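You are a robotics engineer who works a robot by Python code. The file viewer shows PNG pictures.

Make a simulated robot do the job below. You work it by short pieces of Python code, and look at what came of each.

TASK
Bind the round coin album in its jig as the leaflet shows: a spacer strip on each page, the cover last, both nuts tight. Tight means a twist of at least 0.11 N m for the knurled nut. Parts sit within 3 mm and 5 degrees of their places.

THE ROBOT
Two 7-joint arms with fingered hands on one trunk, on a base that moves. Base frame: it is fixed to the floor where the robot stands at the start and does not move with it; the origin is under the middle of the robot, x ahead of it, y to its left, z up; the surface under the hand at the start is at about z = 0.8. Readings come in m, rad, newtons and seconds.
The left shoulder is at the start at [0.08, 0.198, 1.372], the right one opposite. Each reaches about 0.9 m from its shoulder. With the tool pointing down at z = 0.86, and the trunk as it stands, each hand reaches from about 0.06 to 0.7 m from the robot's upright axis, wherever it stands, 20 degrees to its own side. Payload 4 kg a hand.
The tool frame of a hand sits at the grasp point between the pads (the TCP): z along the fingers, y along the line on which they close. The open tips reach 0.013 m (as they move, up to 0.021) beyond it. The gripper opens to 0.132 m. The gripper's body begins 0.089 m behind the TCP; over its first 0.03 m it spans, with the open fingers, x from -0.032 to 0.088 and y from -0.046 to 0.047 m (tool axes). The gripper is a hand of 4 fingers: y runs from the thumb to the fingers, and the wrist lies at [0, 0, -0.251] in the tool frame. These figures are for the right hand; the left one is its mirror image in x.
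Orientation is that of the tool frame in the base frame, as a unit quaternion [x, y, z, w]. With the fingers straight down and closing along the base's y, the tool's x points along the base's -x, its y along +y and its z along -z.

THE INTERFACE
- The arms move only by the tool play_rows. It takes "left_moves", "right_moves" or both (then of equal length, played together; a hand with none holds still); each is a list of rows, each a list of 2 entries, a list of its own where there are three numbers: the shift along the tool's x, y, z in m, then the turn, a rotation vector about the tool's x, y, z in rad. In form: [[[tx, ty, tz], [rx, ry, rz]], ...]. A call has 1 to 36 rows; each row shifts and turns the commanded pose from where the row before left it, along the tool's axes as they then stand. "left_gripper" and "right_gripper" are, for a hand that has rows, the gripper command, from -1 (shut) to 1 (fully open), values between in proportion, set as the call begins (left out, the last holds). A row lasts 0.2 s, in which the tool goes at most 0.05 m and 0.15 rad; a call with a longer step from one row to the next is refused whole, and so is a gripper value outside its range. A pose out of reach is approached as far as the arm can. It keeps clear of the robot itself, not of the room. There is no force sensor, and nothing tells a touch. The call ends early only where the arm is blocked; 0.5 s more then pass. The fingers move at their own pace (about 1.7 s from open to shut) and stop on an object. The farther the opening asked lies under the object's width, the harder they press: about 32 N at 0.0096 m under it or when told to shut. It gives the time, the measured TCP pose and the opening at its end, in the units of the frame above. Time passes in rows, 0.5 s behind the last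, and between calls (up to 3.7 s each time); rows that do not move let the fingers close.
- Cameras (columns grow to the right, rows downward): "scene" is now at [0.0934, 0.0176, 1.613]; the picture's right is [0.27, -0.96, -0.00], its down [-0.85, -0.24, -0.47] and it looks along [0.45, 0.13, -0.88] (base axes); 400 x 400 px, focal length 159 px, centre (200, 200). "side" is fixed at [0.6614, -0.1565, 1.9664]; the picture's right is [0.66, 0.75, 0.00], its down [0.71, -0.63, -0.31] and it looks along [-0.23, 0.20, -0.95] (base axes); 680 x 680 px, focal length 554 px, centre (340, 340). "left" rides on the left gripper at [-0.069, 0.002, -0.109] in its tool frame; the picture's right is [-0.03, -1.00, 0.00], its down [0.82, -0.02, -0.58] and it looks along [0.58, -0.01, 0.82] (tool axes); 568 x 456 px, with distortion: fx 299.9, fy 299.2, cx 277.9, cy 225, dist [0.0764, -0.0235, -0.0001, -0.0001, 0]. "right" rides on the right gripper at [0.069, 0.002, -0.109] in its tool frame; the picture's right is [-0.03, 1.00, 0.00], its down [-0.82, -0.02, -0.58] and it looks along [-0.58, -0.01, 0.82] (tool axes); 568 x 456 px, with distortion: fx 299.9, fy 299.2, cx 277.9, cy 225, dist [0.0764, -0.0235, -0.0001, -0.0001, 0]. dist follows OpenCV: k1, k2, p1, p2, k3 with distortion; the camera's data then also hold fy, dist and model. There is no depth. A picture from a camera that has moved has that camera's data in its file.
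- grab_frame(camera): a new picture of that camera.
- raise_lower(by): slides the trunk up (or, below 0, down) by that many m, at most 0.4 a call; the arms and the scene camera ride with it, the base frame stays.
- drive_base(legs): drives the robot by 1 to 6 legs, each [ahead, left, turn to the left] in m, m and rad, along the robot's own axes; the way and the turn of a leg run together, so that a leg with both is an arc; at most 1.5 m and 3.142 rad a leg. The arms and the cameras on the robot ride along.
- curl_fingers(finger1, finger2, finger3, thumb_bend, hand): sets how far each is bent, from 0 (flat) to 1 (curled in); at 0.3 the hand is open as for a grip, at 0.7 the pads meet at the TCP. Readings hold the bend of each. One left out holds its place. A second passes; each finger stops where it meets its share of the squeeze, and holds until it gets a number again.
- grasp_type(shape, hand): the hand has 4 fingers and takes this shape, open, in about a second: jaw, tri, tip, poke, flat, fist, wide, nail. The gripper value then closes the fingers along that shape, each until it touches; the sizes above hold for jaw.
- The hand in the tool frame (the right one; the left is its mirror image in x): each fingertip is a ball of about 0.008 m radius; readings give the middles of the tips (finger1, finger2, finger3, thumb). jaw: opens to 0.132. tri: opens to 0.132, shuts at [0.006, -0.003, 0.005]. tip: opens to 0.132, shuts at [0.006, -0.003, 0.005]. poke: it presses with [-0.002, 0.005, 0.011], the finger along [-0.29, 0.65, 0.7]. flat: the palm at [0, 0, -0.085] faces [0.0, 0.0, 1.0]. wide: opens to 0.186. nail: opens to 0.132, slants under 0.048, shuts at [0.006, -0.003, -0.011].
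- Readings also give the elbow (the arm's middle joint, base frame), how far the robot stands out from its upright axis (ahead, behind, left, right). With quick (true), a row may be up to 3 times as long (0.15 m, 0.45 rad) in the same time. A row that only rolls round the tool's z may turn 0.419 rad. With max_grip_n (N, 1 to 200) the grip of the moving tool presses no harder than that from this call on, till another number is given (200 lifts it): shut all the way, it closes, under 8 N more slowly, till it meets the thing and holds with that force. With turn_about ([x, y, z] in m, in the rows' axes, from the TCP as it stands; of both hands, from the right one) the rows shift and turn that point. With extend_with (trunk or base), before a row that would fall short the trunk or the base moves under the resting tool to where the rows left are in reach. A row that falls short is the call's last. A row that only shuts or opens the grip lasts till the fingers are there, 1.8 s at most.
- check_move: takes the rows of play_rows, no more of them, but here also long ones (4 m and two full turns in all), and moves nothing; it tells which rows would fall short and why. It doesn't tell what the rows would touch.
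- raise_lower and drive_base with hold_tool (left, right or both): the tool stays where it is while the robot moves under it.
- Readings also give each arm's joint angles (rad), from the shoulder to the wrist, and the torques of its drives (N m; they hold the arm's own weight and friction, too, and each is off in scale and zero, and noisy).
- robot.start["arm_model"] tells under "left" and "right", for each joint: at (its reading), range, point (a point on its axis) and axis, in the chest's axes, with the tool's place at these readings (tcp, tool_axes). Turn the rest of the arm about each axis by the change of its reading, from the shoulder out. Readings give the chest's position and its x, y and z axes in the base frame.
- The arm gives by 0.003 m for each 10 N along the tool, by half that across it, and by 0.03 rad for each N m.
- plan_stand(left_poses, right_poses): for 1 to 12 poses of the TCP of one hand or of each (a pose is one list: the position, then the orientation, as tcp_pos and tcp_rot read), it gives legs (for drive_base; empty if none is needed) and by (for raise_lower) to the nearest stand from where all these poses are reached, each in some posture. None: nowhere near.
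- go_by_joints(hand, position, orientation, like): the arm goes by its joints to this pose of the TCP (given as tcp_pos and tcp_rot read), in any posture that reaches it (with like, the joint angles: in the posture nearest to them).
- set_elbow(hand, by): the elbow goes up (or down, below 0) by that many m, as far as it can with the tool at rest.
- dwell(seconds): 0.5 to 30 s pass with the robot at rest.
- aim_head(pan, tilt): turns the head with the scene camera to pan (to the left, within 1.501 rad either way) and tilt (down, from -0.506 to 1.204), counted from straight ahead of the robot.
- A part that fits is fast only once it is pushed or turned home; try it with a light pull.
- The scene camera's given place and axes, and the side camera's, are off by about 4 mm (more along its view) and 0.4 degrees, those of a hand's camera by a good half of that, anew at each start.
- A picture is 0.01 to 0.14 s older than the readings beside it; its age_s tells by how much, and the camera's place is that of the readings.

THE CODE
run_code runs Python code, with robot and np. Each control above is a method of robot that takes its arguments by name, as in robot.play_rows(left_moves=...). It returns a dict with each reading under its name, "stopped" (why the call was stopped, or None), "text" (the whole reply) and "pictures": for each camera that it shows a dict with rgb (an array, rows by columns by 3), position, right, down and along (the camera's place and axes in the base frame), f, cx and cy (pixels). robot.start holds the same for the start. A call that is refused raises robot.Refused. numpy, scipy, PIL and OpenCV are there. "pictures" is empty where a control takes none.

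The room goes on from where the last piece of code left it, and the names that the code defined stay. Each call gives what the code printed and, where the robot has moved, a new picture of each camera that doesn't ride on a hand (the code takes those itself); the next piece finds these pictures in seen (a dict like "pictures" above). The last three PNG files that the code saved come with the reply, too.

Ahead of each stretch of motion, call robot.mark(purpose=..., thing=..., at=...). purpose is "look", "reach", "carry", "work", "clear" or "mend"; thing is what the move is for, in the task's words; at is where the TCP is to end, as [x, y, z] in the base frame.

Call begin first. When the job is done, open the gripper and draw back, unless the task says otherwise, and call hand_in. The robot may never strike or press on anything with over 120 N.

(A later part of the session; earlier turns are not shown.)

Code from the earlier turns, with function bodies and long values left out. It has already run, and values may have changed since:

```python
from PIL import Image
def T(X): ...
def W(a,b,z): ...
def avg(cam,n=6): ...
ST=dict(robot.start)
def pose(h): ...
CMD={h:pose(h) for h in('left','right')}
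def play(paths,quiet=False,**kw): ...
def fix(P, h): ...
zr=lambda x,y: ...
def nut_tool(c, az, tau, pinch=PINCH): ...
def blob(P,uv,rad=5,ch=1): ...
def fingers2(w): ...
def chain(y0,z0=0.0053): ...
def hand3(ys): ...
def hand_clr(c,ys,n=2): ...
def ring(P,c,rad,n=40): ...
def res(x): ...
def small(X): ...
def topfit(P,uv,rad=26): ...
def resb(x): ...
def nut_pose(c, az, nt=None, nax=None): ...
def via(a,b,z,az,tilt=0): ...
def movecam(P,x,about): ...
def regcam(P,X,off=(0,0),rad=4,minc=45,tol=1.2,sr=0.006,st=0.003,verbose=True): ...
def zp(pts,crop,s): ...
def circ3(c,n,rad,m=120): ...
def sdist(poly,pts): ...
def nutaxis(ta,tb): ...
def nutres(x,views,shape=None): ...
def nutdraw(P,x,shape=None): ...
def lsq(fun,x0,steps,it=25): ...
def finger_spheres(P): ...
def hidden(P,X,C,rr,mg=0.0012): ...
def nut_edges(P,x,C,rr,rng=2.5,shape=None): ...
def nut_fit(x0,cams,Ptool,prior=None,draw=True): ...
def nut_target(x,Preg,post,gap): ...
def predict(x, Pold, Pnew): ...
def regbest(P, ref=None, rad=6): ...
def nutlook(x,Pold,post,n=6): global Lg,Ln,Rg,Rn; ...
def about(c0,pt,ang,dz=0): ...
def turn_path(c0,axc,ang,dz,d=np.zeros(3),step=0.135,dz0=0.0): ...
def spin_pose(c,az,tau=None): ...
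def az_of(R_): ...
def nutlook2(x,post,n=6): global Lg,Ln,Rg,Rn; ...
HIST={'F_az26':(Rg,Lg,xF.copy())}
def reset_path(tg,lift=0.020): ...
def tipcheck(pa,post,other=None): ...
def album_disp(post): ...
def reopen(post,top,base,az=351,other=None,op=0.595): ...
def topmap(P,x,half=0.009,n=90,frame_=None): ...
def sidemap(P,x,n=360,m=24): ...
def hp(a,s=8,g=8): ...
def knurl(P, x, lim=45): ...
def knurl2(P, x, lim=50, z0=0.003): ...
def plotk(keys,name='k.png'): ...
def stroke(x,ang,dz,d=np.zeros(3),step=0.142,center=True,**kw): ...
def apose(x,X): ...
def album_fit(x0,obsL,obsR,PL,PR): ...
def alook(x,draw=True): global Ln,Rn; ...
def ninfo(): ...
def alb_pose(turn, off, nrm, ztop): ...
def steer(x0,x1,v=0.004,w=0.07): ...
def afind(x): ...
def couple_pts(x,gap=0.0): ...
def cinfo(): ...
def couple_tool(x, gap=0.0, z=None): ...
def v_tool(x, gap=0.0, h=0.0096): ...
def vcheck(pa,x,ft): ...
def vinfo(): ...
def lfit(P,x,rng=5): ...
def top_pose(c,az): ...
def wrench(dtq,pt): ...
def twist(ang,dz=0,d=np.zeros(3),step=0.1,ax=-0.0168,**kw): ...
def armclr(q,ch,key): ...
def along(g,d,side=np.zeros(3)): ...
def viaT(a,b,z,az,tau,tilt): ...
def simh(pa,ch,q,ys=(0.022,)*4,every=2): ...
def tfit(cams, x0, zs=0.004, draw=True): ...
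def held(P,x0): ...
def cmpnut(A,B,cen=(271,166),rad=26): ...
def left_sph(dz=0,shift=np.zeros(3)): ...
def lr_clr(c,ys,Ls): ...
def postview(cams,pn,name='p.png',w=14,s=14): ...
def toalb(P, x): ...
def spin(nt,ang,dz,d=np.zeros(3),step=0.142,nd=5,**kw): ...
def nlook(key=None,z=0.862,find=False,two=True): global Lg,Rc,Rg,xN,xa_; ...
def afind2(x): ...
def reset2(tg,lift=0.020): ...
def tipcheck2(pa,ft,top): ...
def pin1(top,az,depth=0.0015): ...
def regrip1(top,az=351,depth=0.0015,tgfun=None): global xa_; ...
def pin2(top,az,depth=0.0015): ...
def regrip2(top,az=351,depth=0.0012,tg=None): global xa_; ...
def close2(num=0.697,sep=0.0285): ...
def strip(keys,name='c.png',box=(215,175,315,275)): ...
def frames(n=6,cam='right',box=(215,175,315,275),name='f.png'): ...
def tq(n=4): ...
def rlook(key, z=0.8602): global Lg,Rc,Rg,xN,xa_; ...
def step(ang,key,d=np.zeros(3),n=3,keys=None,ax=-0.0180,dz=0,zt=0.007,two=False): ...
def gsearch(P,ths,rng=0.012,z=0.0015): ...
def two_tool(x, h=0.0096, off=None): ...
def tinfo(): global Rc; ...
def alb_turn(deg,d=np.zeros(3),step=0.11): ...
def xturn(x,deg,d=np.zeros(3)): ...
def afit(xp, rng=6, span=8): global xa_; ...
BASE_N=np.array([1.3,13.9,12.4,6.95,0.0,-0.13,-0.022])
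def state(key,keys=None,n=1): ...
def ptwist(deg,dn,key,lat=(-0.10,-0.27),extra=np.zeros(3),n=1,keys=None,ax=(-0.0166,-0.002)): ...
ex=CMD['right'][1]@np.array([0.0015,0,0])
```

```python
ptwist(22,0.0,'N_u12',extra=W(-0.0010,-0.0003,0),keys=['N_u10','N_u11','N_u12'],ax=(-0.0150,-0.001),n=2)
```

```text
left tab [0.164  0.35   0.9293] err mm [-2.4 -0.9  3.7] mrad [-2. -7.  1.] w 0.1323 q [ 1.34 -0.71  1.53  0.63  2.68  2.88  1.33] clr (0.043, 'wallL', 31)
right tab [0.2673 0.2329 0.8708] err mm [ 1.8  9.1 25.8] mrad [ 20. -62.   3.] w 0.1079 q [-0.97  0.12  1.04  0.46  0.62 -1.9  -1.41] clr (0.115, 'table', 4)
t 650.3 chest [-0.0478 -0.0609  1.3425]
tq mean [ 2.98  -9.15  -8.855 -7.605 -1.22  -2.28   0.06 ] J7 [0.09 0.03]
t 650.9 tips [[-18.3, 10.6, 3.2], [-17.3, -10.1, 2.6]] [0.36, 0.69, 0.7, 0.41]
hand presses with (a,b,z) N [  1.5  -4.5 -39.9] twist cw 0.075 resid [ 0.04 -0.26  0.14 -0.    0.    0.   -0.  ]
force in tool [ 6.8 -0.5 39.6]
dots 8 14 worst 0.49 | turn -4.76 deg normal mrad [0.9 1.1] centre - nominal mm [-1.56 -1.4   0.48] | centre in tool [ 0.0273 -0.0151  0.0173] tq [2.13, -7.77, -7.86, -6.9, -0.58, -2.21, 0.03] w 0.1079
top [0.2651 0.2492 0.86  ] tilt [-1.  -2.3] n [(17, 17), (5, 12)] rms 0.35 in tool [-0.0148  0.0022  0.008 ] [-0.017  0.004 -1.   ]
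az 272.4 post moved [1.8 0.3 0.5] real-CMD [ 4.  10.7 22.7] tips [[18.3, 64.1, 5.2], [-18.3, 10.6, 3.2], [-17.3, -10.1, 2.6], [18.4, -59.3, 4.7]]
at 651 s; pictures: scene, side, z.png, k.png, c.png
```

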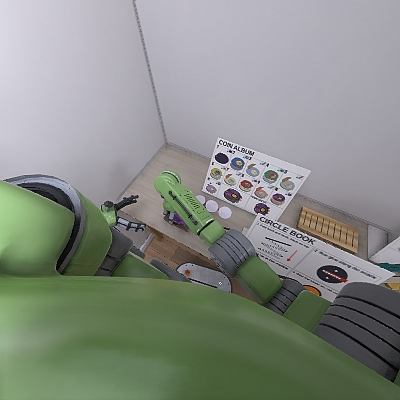

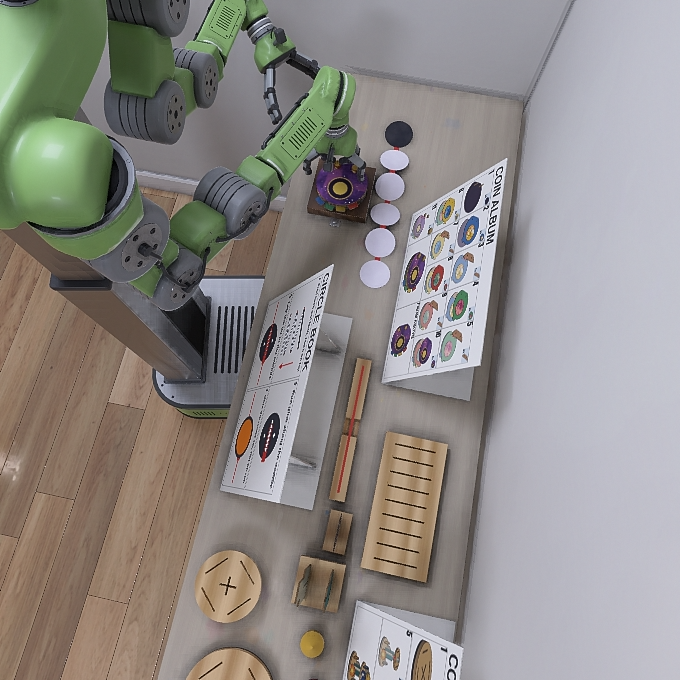

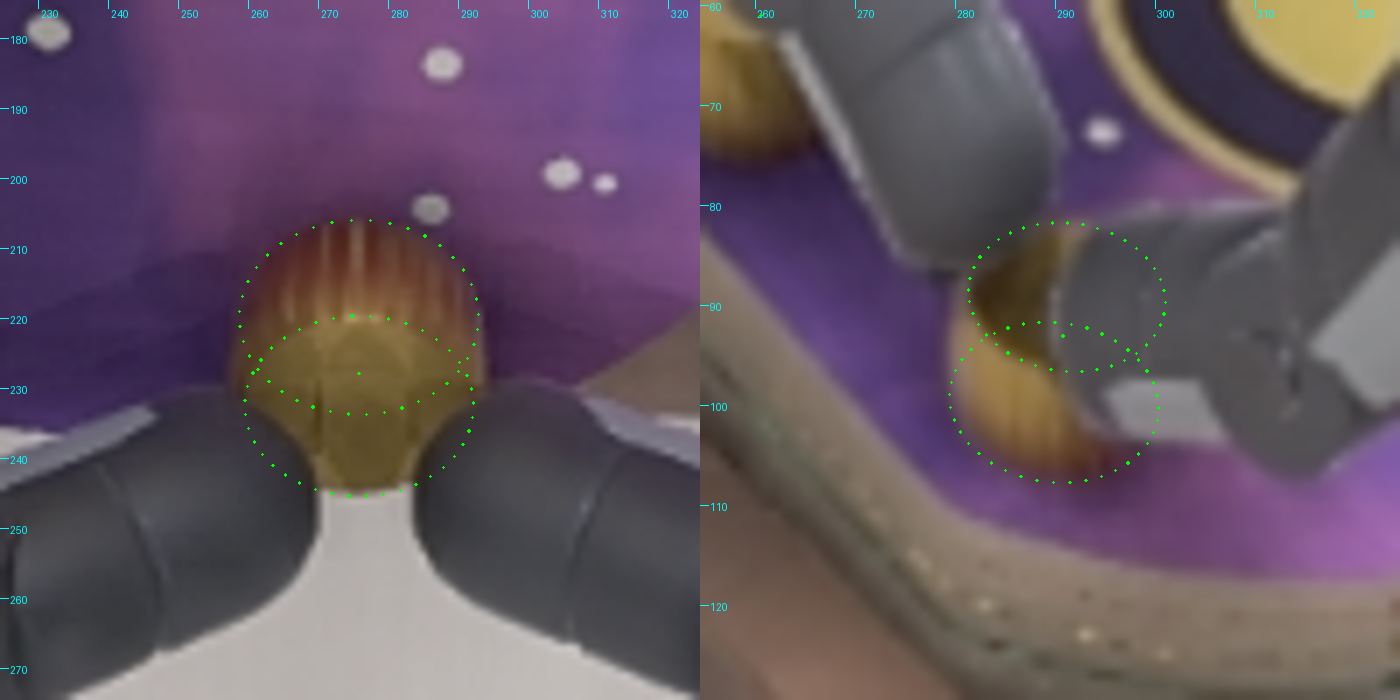

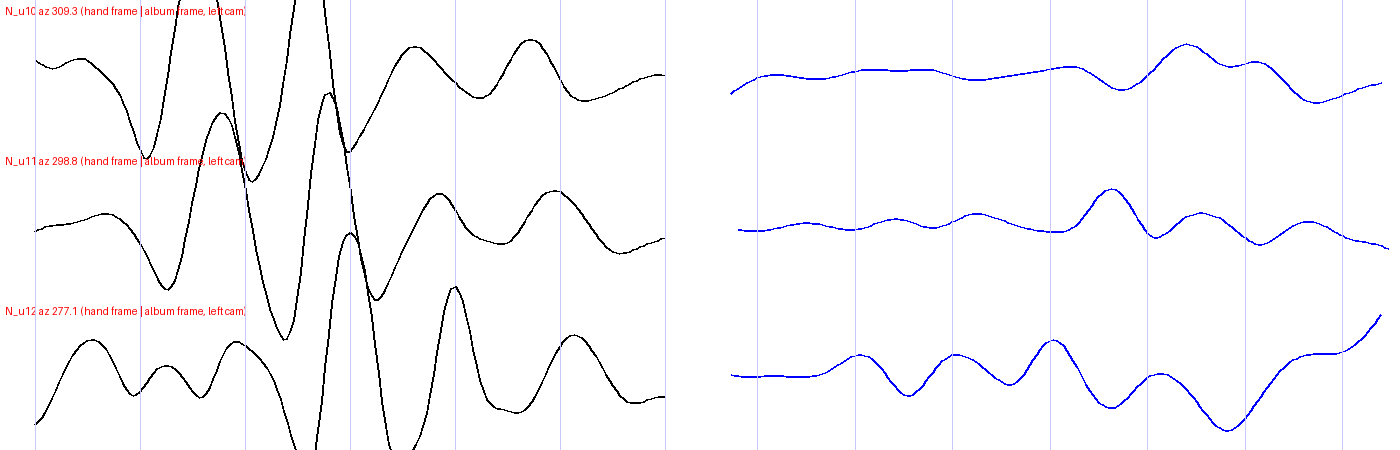

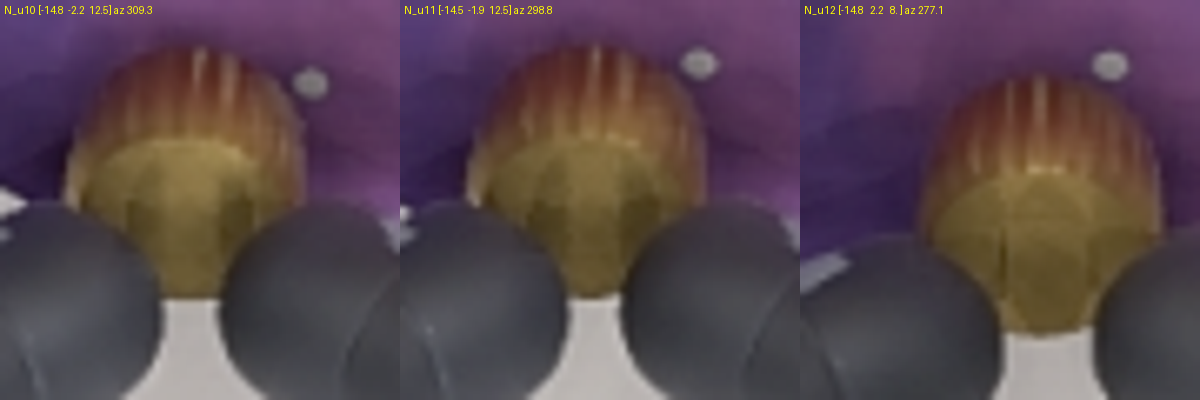

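```python
ptwist(30,0.0,'N_u13',extra=W(-0.0004,0.0010,0),keys=['N_u11','N_u12','N_u13'],ax=(-0.0155,0.0),n=1)
```

```text
left tab [0.1631 0.3501 0.928 ] err mm [-3.4 -0.8  2.4] mrad [-5. -4.  0.] w 0.1323 q [ 1.34 -0.71  1.53  0.63  2.68  2.88  1.33] clr (0.045, 'wallL', 31)
right tab [0.261  0.236  0.8703] err mm [ 3.7  9.5 25.3] mrad [  5. -62.   1.] w 0.1079 q [-0.99  0.11  1.1   0.39  0.58 -1.86 -0.88] clr (0.115, 'table', 4)
t 653.1 chest [-0.0459 -0.0626  1.3418]
tq mean [  2.93 -10.47 -10.29  -7.88  -0.33  -1.1    0.  ] J7 [0.]
t 653.1 tips [[-18.0, 9.2, 5.6], [-18.1, -10.9, 6.4]] [0.36, 0.69, 0.68, 0.41]
hand presses with (a,b,z) N [  2.8   0.9 -45.7] twist cw -0.010 resid [ 0.52 -1.03  0.1   0.24  0.04  0.01 -0.  ]
force in tool [ 0.8 -1.8 45.8]
dots 6 13 worst 0.48 | turn -4.64 deg normal mrad [1.8 6.4] centre - nominal mm [-1.55 -2.25  0.47] | centre in tool [ 0.014  -0.0366  0.0218] tq [2.93, -10.47, -10.29, -7.88, -0.33, -1.1, 0.0] w 0.1079
top [0.2652 0.2495 0.8602] tilt [1.8 1. ] n [(14, 15), (0, 16)] rms 0.25 in tool [-0.0143 -0.0008  0.0123] [-0.099 -0.026 -0.995]
az 242.6 post moved [ 1.7 -0.5  0.2] real-CMD [ 1.9  9.5 26.8] tips [[18.3, 64.1, 5.2], [-18.0, 9.2, 5.6], [-18.1, -10.9, 6.4], [18.4, -59.3, 4.7]]
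at 654 s; pictures: scene, side, z.png, k.png, c.png
```

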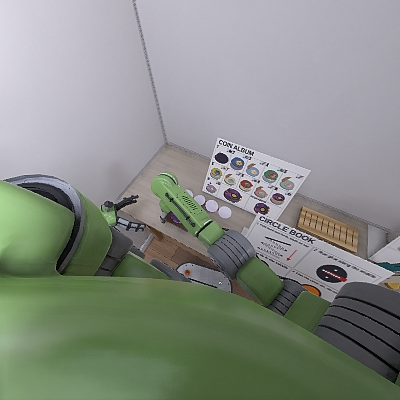

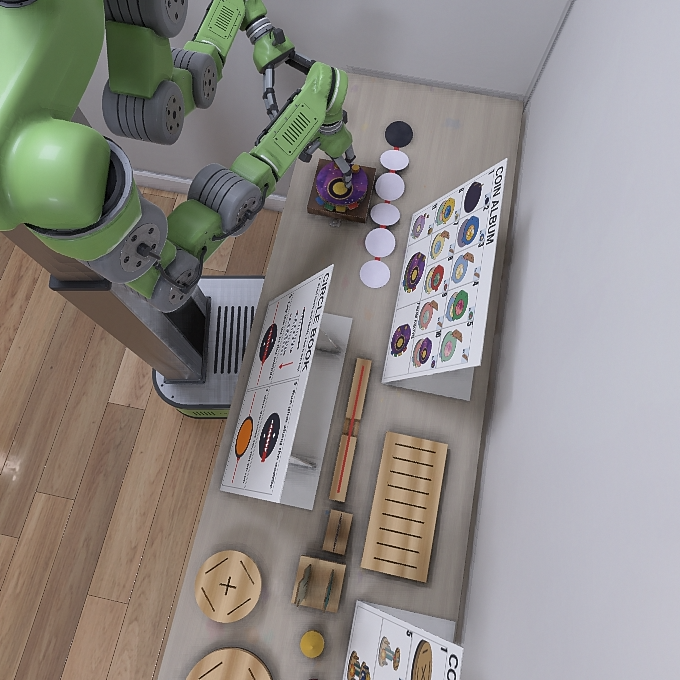

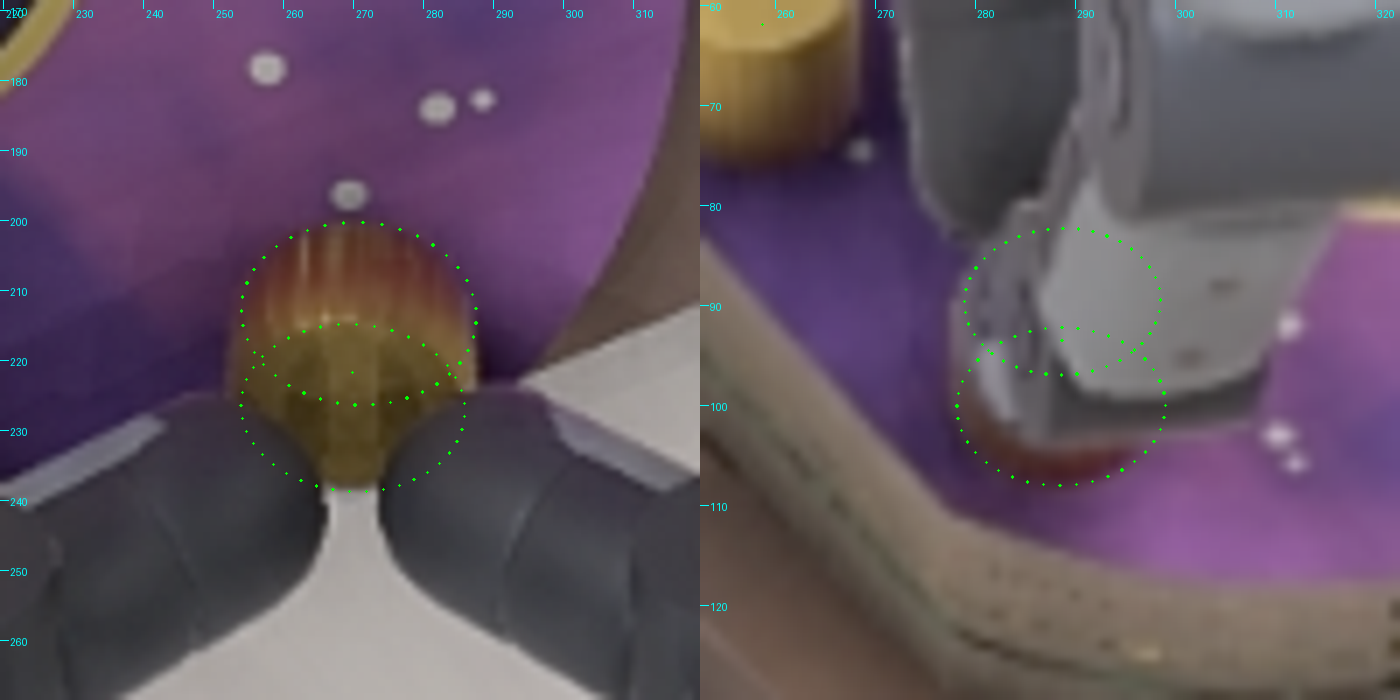

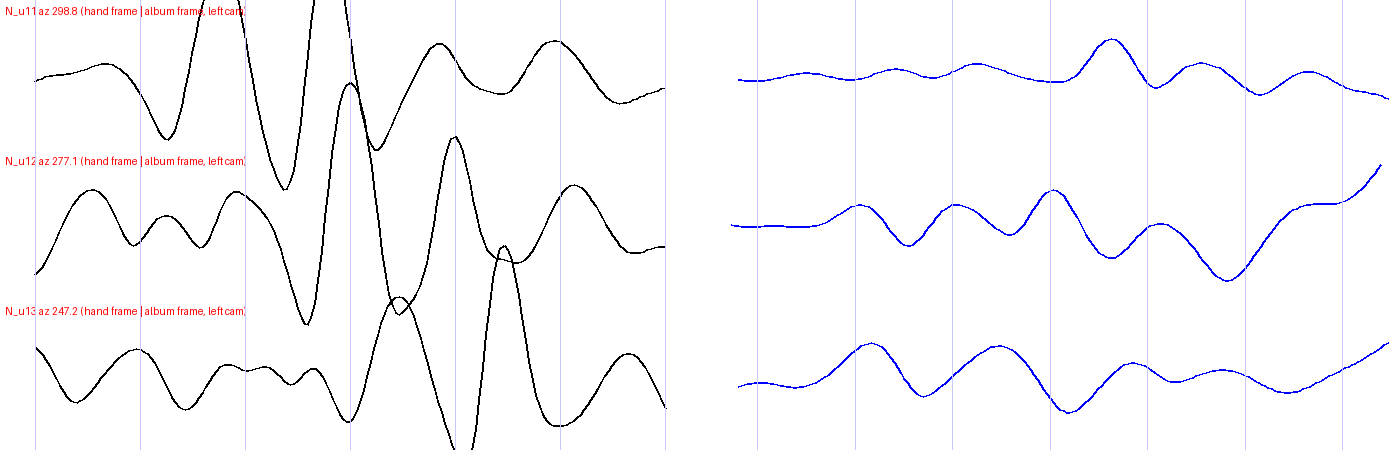

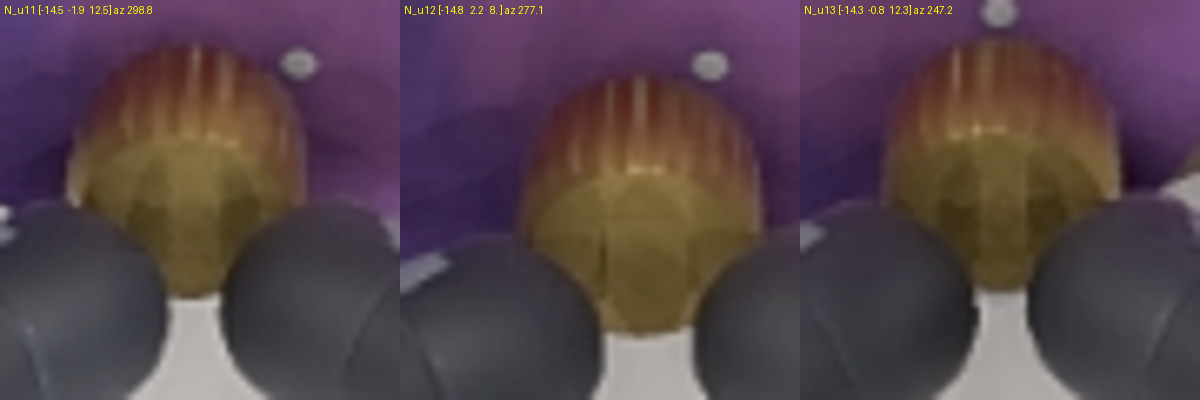

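```python
for k,(P,L_,x) in HIST.items():
    print(k,'az %.0f'%az_of(P['toolR']),'top',np.round(T(x[:3]),4),'tilt',np.round(np.degrees(x[3:5]),1))
```

```text
F_az26 az 27 top [0.3089 0.2493 0.8611] tilt [ 0.1 -0.9]
F_start2 az 352 top [0.3093 0.2496 0.8618] tilt [ 0.  -0.3]
F_grip2 az 351 top [0.3093 0.2497 0.8616] tilt [-0.1 -0.2]
F_end2 az 22 top [0.3085 0.2494 0.8602] tilt [-0.2 -0.1]
F_start3 az 351 top [0.3089 0.2497 0.8608] tilt [-0.  -0.2]
F_grip3 az 351 top [0.3091 0.2496 0.8608] tilt [-0.1  0.2]
F_mid3 az 187 top [0.3093 0.2499 0.8605] tilt [-0.4 -0.7]
F_end3 az 24 top [0.3086 0.2495 0.8601] tilt [-0.7 -0.6]
F_start4 az 352 top [0.3089 0.2497 0.8604] tilt [ 0.1 -0.3]
F_grip4 az 353 top [0.3093 0.2496 0.8598] tilt [-0.7 -0.2]
F_start4b az 353 top [0.3093 0.2497 0.8603] tilt [ 0.2 -0.2]
F_grip4b az 352 top [0.3094 0.2498 0.8603] tilt [-0.2 -0.6]
F_4a az 216 top [0.3089 0.2502 0.8604] tilt [ 0.2 -1. ]
F_4b az 210 top [0.3089 0.2504 0.8602] tilt [-0.6  0.2]
F_4c az 25 top [0.3088 0.2494 0.8594] tilt [0. 0.]
F_start5 az 353 top [0.3094 0.2498 0.8601] tilt [-0.3 -0.4]
F_grip5 az 352 top [0.3093 0.2499 0.8599] tilt [-0.2 -0. ]
F_5a az 345 top [0.3093 0.2498 0.8602] tilt [-0.  -1.3]
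F_5b az 276 top [0.309  0.2524 0.8603] tilt [ 4.7 -1.7]
F_t0 az 345 top [0.309  0.2503 0.86  ] tilt [ 0.2 -1.1]
F_t1 az 345 top [0.3091 0.2502 0.8599] tilt [ 0.5 -1. ]
F_t2 az 338 top [0.309  0.2502 0.8599] tilt [-0.1 -1.6]
F_t3 az 337 top [0.309  0.2503 0.8599] tilt [-0.6 -0.7]
F_t4 az 330 top [0.309  0.2502 0.86  ] tilt [ 0.3 -0.5]
F_t5 az 319 top [0.3089 0.25   0.86  ] tilt [-0.  -1.5]
F_t6 az 318 top [0.3091 0.25   0.8599] tilt [-0.1  0.7]
N_0 az 346 top [0.2656 0.2492 0.8625] tilt [-0.3 -0. ]
N_1a az 195 top [0.2648 0.2481 0.8624] tilt [ -2.8 -14.6]
N_1b az 35 top [0.2652 0.249  0.8614] tilt [-0.1 -0.5]
N_2s az 351 top [0.2654 0.2492 0.8618] tilt [-0.2 -0.5]
N_2g az 351 top [0.2656 0.2497 0.8618] tilt [-0.7 -0.5]
N_2a az 191 top [0.2656 0.2495 0.8614] tilt [-0.8  0.7]
N_2r az 191 top [0.2651 0.2495 0.8622] tilt [ 0.7 -0.4]
N_3s az 353 top [0.2655 0.2495 0.8615] tilt [ 0.1 -0.1]
N_3g az 352 top [0.2655 0.2497 0.8616] tilt [-0.3 -0.5]
N_3a az 190 top [0.2656 0.2495 0.8613] tilt [-0.5  1. ]
N_3b az 25 top [0.2654 0.2492 0.8595] tilt [0.1 0. ]
N_4s az 355 top [0.2655 0.2495 0.861 ] tilt [-0.1 -0.7]
N_4g az 354 top [0.2658 0.2494 0.8611] tilt [-0.5 -0.8]
N_4a az 189 top [0.2658 0.2496 0.8607] tilt [-0.4  0.7]
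N_4b az 19 top [0.2656 0.2494 0.8585] tilt [0.3 0.5]
N_5s az 350 top [0.2657 0.25   0.8605] tilt [-0.  -0.8]
N_t0 az 350 top [0.2659 0.2499 0.8603] tilt [ 1.2 -1.4]
N_t1 az 337 top [0.2657 0.2499 0.8602] tilt [-1.6 -0.4]
N_t2 az 338 top [0.2655 0.2499 0.8601] tilt [-0.5  0.8]
N_t3 az 338 top [0.2655 0.25   0.8602] tilt [-0.5 -0. ]
N_t4 az 339 top [0.2654 0.2501 0.8602] tilt [ 0.2 -0.6]
N_t5 az 340 top [0.2651 0.2499 0.8602] tilt [-0.1 -0.5]
N_t6 az 340 top [0.2651 0.2502 0.8602] tilt [-0.8 -0.7]
N_t7 az 340 top [0.2652 0.2499 0.8602] tilt [-1.1  0.1]
N_t8 az 318 top [0.2651 0.2498 0.8603] tilt [-0.1  0. ]
N_t9 az 236 top [0.2656 0.2501 0.8593] tilt [ 0.4 -1. ]
N_t10 az 213 top [0.2651 0.2497 0.8604] tilt [-0.1 -0.5]
N_t11 az 206 top [0.2652 0.2497 0.8602] tilt [ 0.  -0.1]
N_t12 az 184 top [0.2654 0.2496 0.86  ] tilt [-0.3 -0.8]
N_t13 az 183 top [0.2651 0.2497 0.8603] tilt [-0.  -0.5]
N_t14 az 172 top [0.2651 0.2496 0.8602] tilt [-0.3 -0.6]
two_hover az 1 top [0.2655 0.2493 0.8597] tilt [ 0.6 -0.2]
N_u0 az 351 top [0.2653 0.2493 0.8601] tilt [-0.2 -0.5]
N_u1 az 351 top [0.2654 0.2494 0.8602] tilt [ 1.5 -2. ]
N_u2 az 352 top [0.2655 0.2495 0.8602] tilt [ 0.6 -0.2]
N_u3 az 352 top [0.2655 0.2495 0.8602] tilt [ 1.3 -1.2]
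N_u4 az 352 top [0.2655 0.2494 0.8602] tilt [-0.2 -0.6]
N_u5 az 352 top [0.2654 0.2494 0.8603] tilt [ 0.9 -0.6]
N_u6 az 352 top [0.2656 0.2485 0.8596] tilt [-0.1 -3.9]
N_u7 az 353 top [0.2654 0.2494 0.8601] tilt [ 0.5 -0.7]
N_u8 az 343 top [0.2655 0.2494 0.8602] tilt [-0.4 -0.3]
N_u9 az 321 top [0.2654 0.2494 0.8602] tilt [ 0.2 -0.1]
N_u10 az 309 top [0.2653 0.2493 0.8602] tilt [-0.5 -0.9]
N_u11 az 299 top [0.2653 0.249  0.8601] tilt [-1.4 -2.4]
N_u12 az 277 top [0.2651 0.2492 0.86  ] tilt [-1.  -2.3]
N_u13 az 247 top [0.2652 0.2495 0.8602] tilt [1.8 1. ]
at 654 s; pictures: none, as the robot has not moved
```

```python
def state(key,keys=None,n=1,two=None):
    m=tq(n);print('t',ST['time'],'tips',np.round(1000*np.array(ST['right_fingertips'][1:3]),1).tolist(),ST['right_bend'])
    p,R_=pose('right');w_=wrench(m-BASE_N,p+R_@np.array([-0.0165,0,0.013]));print('force in tool',np.round(w_[:3]@R_,1))
    az=az_of(R_);nlook(key,z=0.8601,two=(not 185<az<262) if two is None else two)
    ks=[k for k in HIST if k.startswith('N_u')][-3:] if keys is None else keys
    plotk(ks);strip(ks,box=(240,195,300,255))
ptwist(40,0.0,'N_u14',extra=W(-0.0006,-0.0004,0),ax=(-0.0150,0.0),n=1)
```

```text
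left tab [0.1654 0.3498 0.9278] err mm [-1.1 -1.1  2.2] mrad [-5. -4.  0.] w 0.1323 q [ 1.34 -0.71  1.53  0.64  2.68  2.88  1.33] clr (0.044, 'wallL', 31)
right tab [0.2552 0.2425 0.8716] err mm [ 5.5  8.9 26.6] mrad [-24. -58.  -1.] w 0.1079 q [-1.02  0.14  1.14  0.28  0.55 -1.81 -0.18] clr (0.116, 'table', 4)
t 655.4 chest [-0.0451 -0.061   1.343 ]
tq mean [  0.62 -11.29 -11.39  -8.83   1.54  -0.93   0.12] J7 [0.12]
t 655.4 tips [[-17.3, 9.4, 6.4], [-18.2, -10.1, 6.5]] [0.36, 0.68, 0.68, 0.41]
hand presses with (a,b,z) N [ -3.4  -2.7 -44.7] twist cw 0.098 resid [ 0.38  0.06 -0.2   0.11  0.03 -0.01 -0.  ]
force in tool [ 6.7 -2.2 44.3]
dots 7 11 worst 0.39 | turn -3.76 deg normal mrad [-2.7  9.1] centre - nominal mm [-1.08 -1.56  1.77] | centre in tool [-0.0153 -0.0451  0.0225] tq [0.62, -11.29, -11.39, -8.83, 1.54, -0.93, 0.12] w 0.1079
top [0.2657 0.2493 0.8597] tilt [ 0.4 -1. ] n [(13, 16)] rms 0.20 in tool [-0.0143  0.0001  0.013 ] [-0.056  0.015 -0.998]
az 203.4 post moved [ 1.5 -0.1  1.3] real-CMD [ 3.9  9.3 28.2] tips [[18.3, 64.1, 5.2], [-17.3, 9.4, 6.4], [-18.2, -10.1, 6.5], [18.4, -59.3, 4.7]]
at 658 s; pictures: scene, side, z.png, k.png, c.png
```

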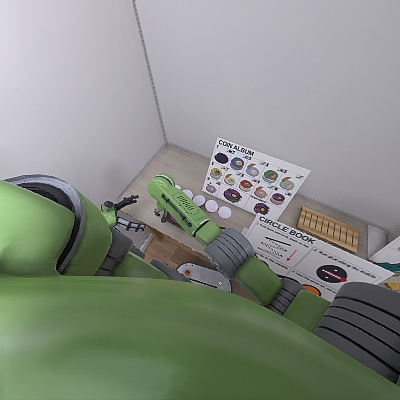

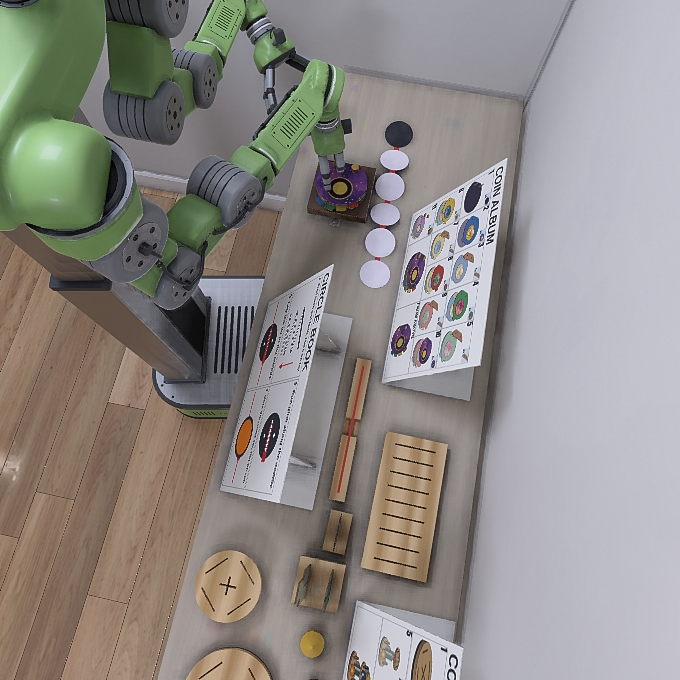

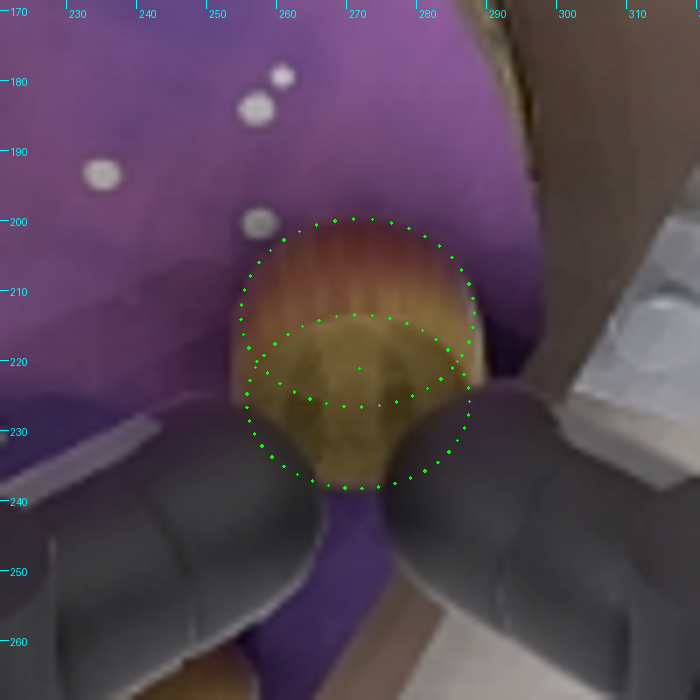

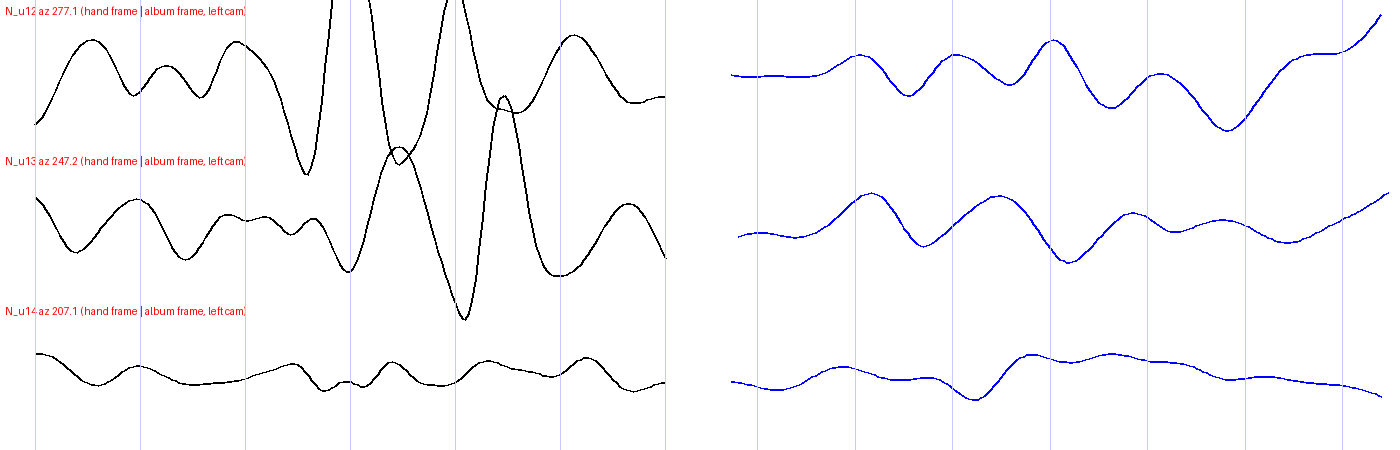

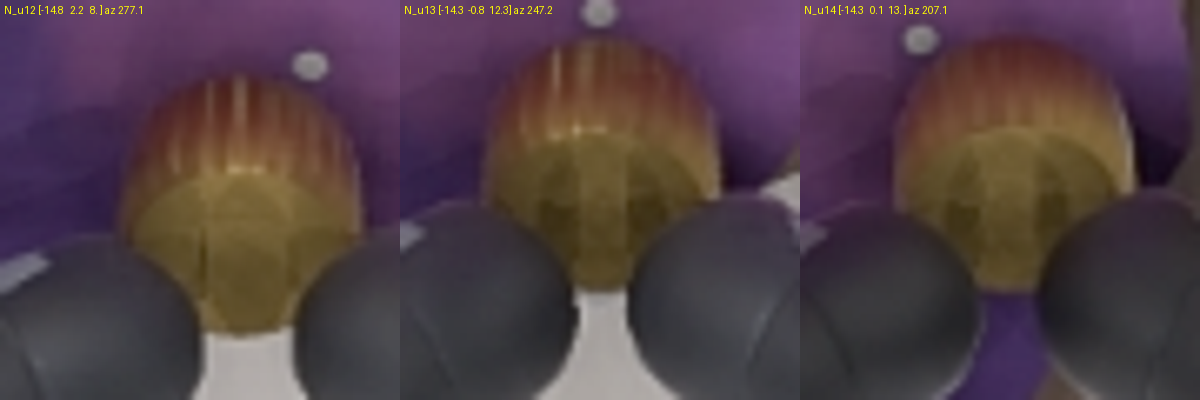

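```python
ptwist(40,0.0,'N_u15',extra=W(0.0,0.0008,0),ax=(-0.0148,0.0),n=2)
```

```text
left tab [0.1655 0.3514 0.9269] err mm [-0.9  0.4  1.3] mrad [-3. -3. -1.] w 0.1323 q [ 1.34 -0.71  1.54  0.63  2.68  2.88  1.33] clr (0.041, 'wallL', 31)
right tab [0.2553 0.2513 0.8633] err mm [ 6.2  6.8 18.3] mrad [-31. -34.   3.] w 0.1079 q [-1.03  0.23  1.11  0.14  0.51 -1.75  0.5 ] clr (0.107, 'table', 4)
t 659.9 chest [-0.0442 -0.0587  1.3417]
tq mean [ 0.515 -3.02  -3.27  -3.935  1.43  -0.635  0.095] J7 [0.11 0.08]
t 660.6 tips [[-18.2, 1.8, -4.4], [-17.4, -11.8, 4.9]] [0.36, 0.75, 0.68, 0.41]
hand presses with (a,b,z) N [ -4.   -3.9 -29.1] twist cw 0.018 resid [ 0.37  0.72  0.02 -0.21  0.03  0.   -0.  ]
force in tool [ 3.5 -5.8 28.9]
dots 3 2 worst 0.09 | turn -4.49 deg normal mrad [  7.4 126.6] centre - nominal mm [  6.6  -16.23 -10.66] | centre in tool [-0.048  -0.0348  0.0196] tq [0.65, -2.34, -2.49, -3.56, 1.31, -0.67, 0.08] w 0.1079
top [0.2646 0.251  0.8628] tilt [ 9.5 -7.8] n [(12, 13), (21, 8)] rms 0.34 in tool [-0.0167  0.0018  0.0108] [-0.183  0.041 -0.982]
az 163.1 post moved [  9.8 -14.  -15.7] real-CMD [ 8.6 -3.5 12.1] tips [[18.3, 64.1, 5.2], [-18.2, 1.8, -4.4], [-17.4, -11.8, 4.9], [18.4, -59.3, 4.7]]
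at 663 s; pictures: scene, side, z.png, k.png, c.png
```

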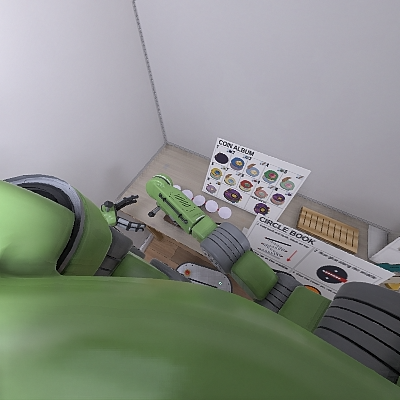

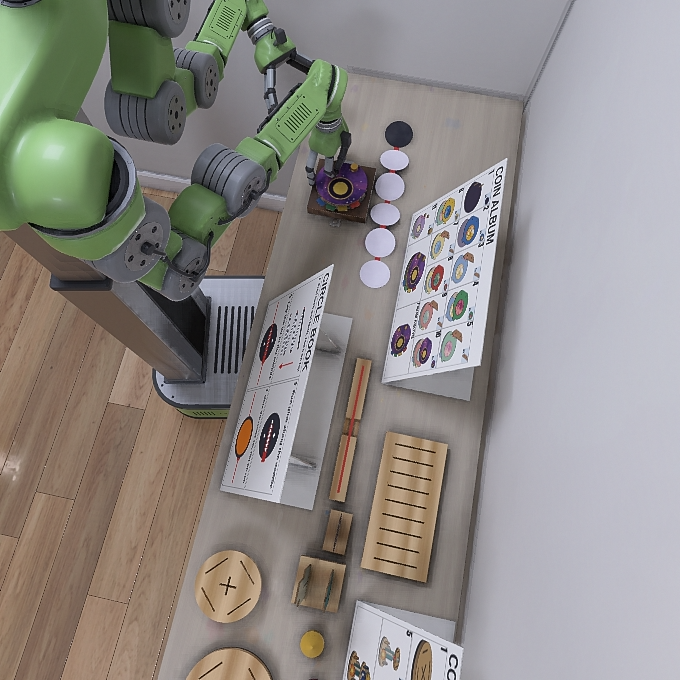

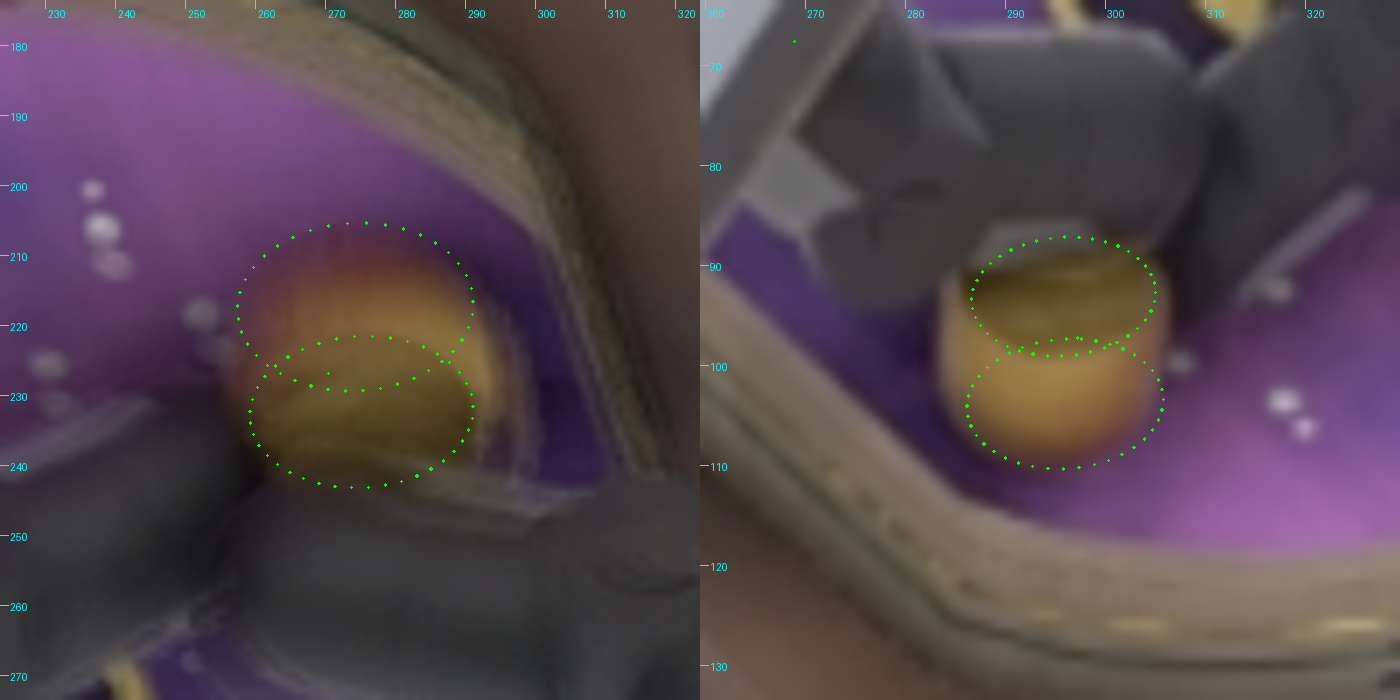

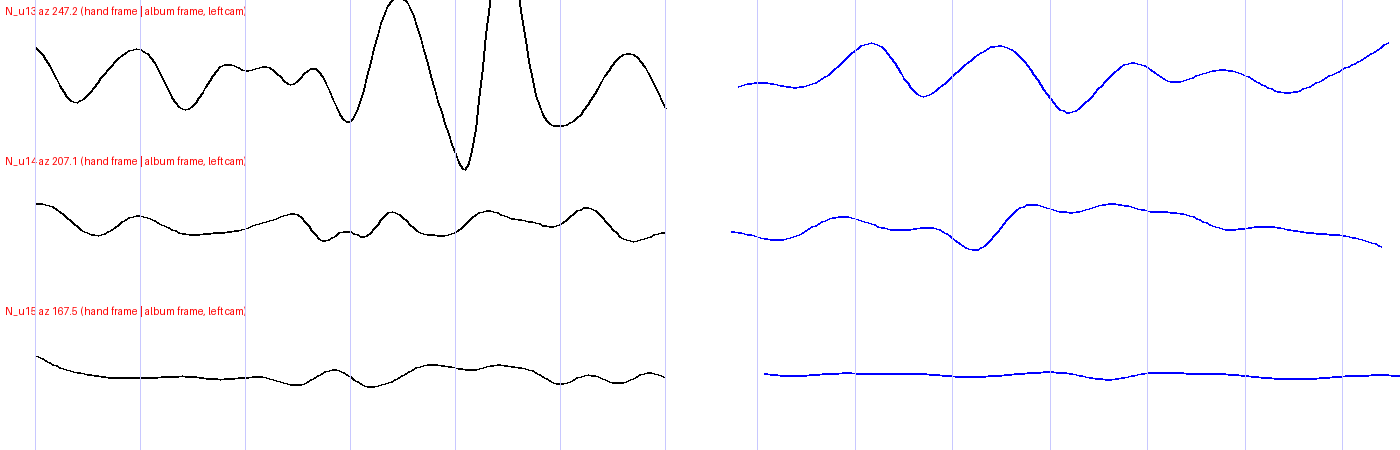

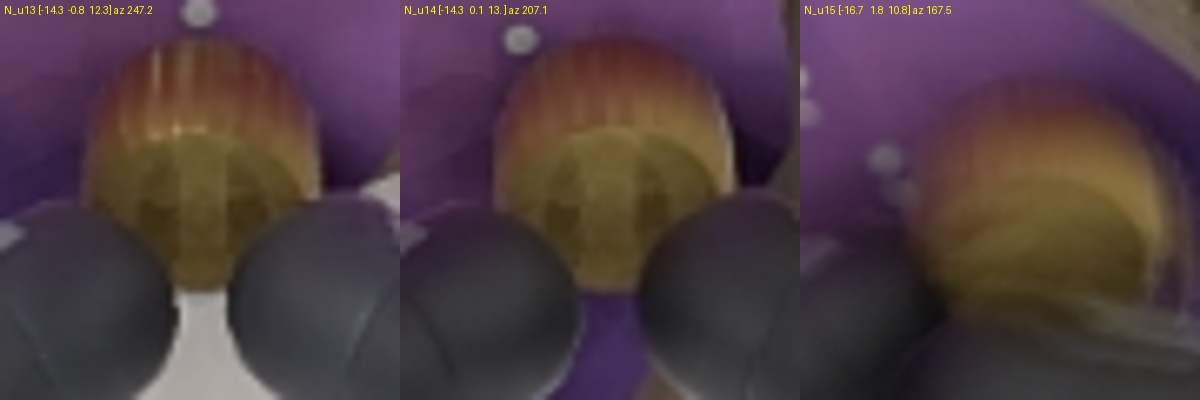

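```python
c0=CMD['right']
pa=[(c0[0]+W(a*1e-3,b*1e-3,z*1e-3),c0[1]) for a,b,z in((1.5,2,7),(3,4.5,15),(4,6.5,24),(4,7,33),(4,7,39))]
robot.mark(purpose='mend',thing='second knurled nut',at=[float(v) for v in pa[-1][0]])
r=play({'right':pa});print(ST['right_fingertips'],ST['right_bend'])
nlook('N_v0',z=0.8600,find=True,two=True)
```

```text
left tab [0.1662 0.3513 0.9263] err mm [-0.2  0.4  0.7] mrad [ 2. -2. -1.] w 0.1323 q [ 1.34 -0.71  1.54  0.64  2.68  2.88  1.33] clr (0.041, 'wallL', 31)
right tab [0.2538 0.2504 0.8831] err mm [ 0.6 -1.1 -0.9] mrad [-9. -8.  5.] w 0.1086 q [-1.02  0.25  1.16  0.11  0.56 -1.82  0.52] clr (0.127, 'table', 4)
t 664.4 chest [-0.0424 -0.0573  1.342 ]
[[0.0183, 0.0641, 0.0052], [-0.0183, 0.0069, 0.0038], [-0.0179, -0.0099, 0.0048], [0.0184, -0.0593, 0.0047]] [0.36, 0.71, 0.69, 0.41]
Traceback (most recent call last):
  File "code360", line 5, in <module>
    nlook('N_v0',z=0.8600,find=True,two=True)
    ~~~~~^^^^^^^^^^^^^^^^^^^^^^^^^^^^^^^^^^^^
  File "code292", line 13, in nlook
    xa_=alook(xa_,draw=False,rng=6);Rc=movecam(Rn,xa_[6:],AB);Rg=toalb(Rc,xa_);Lg=toalb(Ln,xa_)
  File "code228", line 11, in album_fit
    f=least_squares(res,np.r_[x0[:6],np.zeros(6)],x_scale=0.001,loss='soft_l1');return f.x,np.abs(f.fun).max()
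  File "code228", line 9, in res
    out.append((proj(movecam(PR,x[6:],AB),apose(x,DOT2[list(obsR)]))-np.array(list(obsR.values()))).ravel()/0.4)
                ~~~~~~~~~~~~~~~~~~~~~~~~~~~~~~~~~~~~~~~~~~~~~~~~~~~~^~~~~~~~~~~~~~~~~~~~~~~~~~~~~~
ValueError: operands could not be broadcast together with shapes (0,2) (0,)
at 664 s; pictures: scene, side
```

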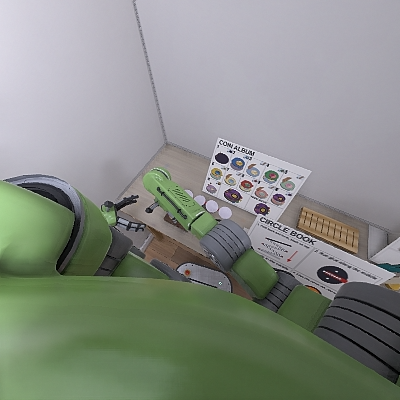

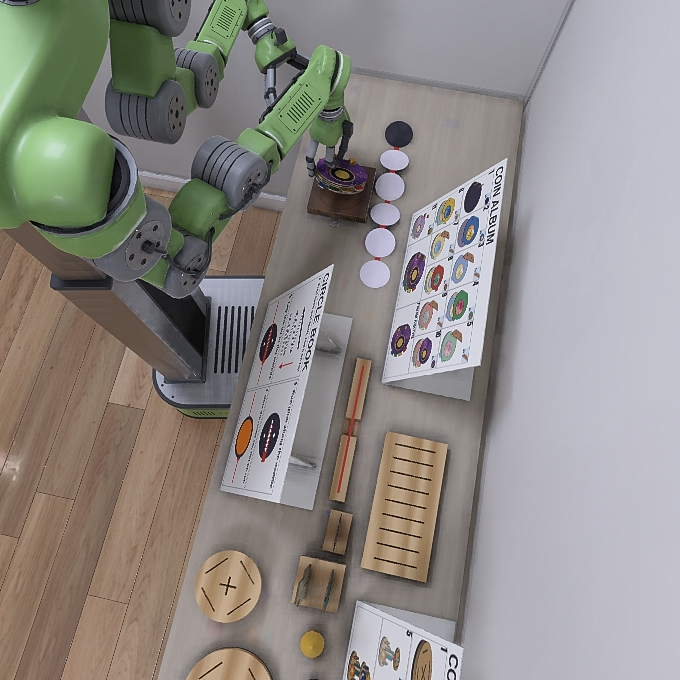

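```python
Ln_=fix(avg('left',4),'left');Rn_=fix(avg('right',4),'right')
Image.fromarray(Ln_['rgb'][0:230,150:440]).resize((1160,920),Image.BICUBIC).save('l.png')
Image.fromarray(Rn_['rgb']).resize((1136,912),Image.BICUBIC).save('r.png')
S=avg('side',4)
Image.fromarray(S['rgb'][130:240,285:405]).resize((960,880),Image.BICUBIC).save('s.png')
print(ST['right_joint torques'])
```

```text
[1.44, 15.4, 13.75, 7.05, 0.05, -0.23, 0.03]
at 664 s; pictures: l.png, r.png, s.png
```

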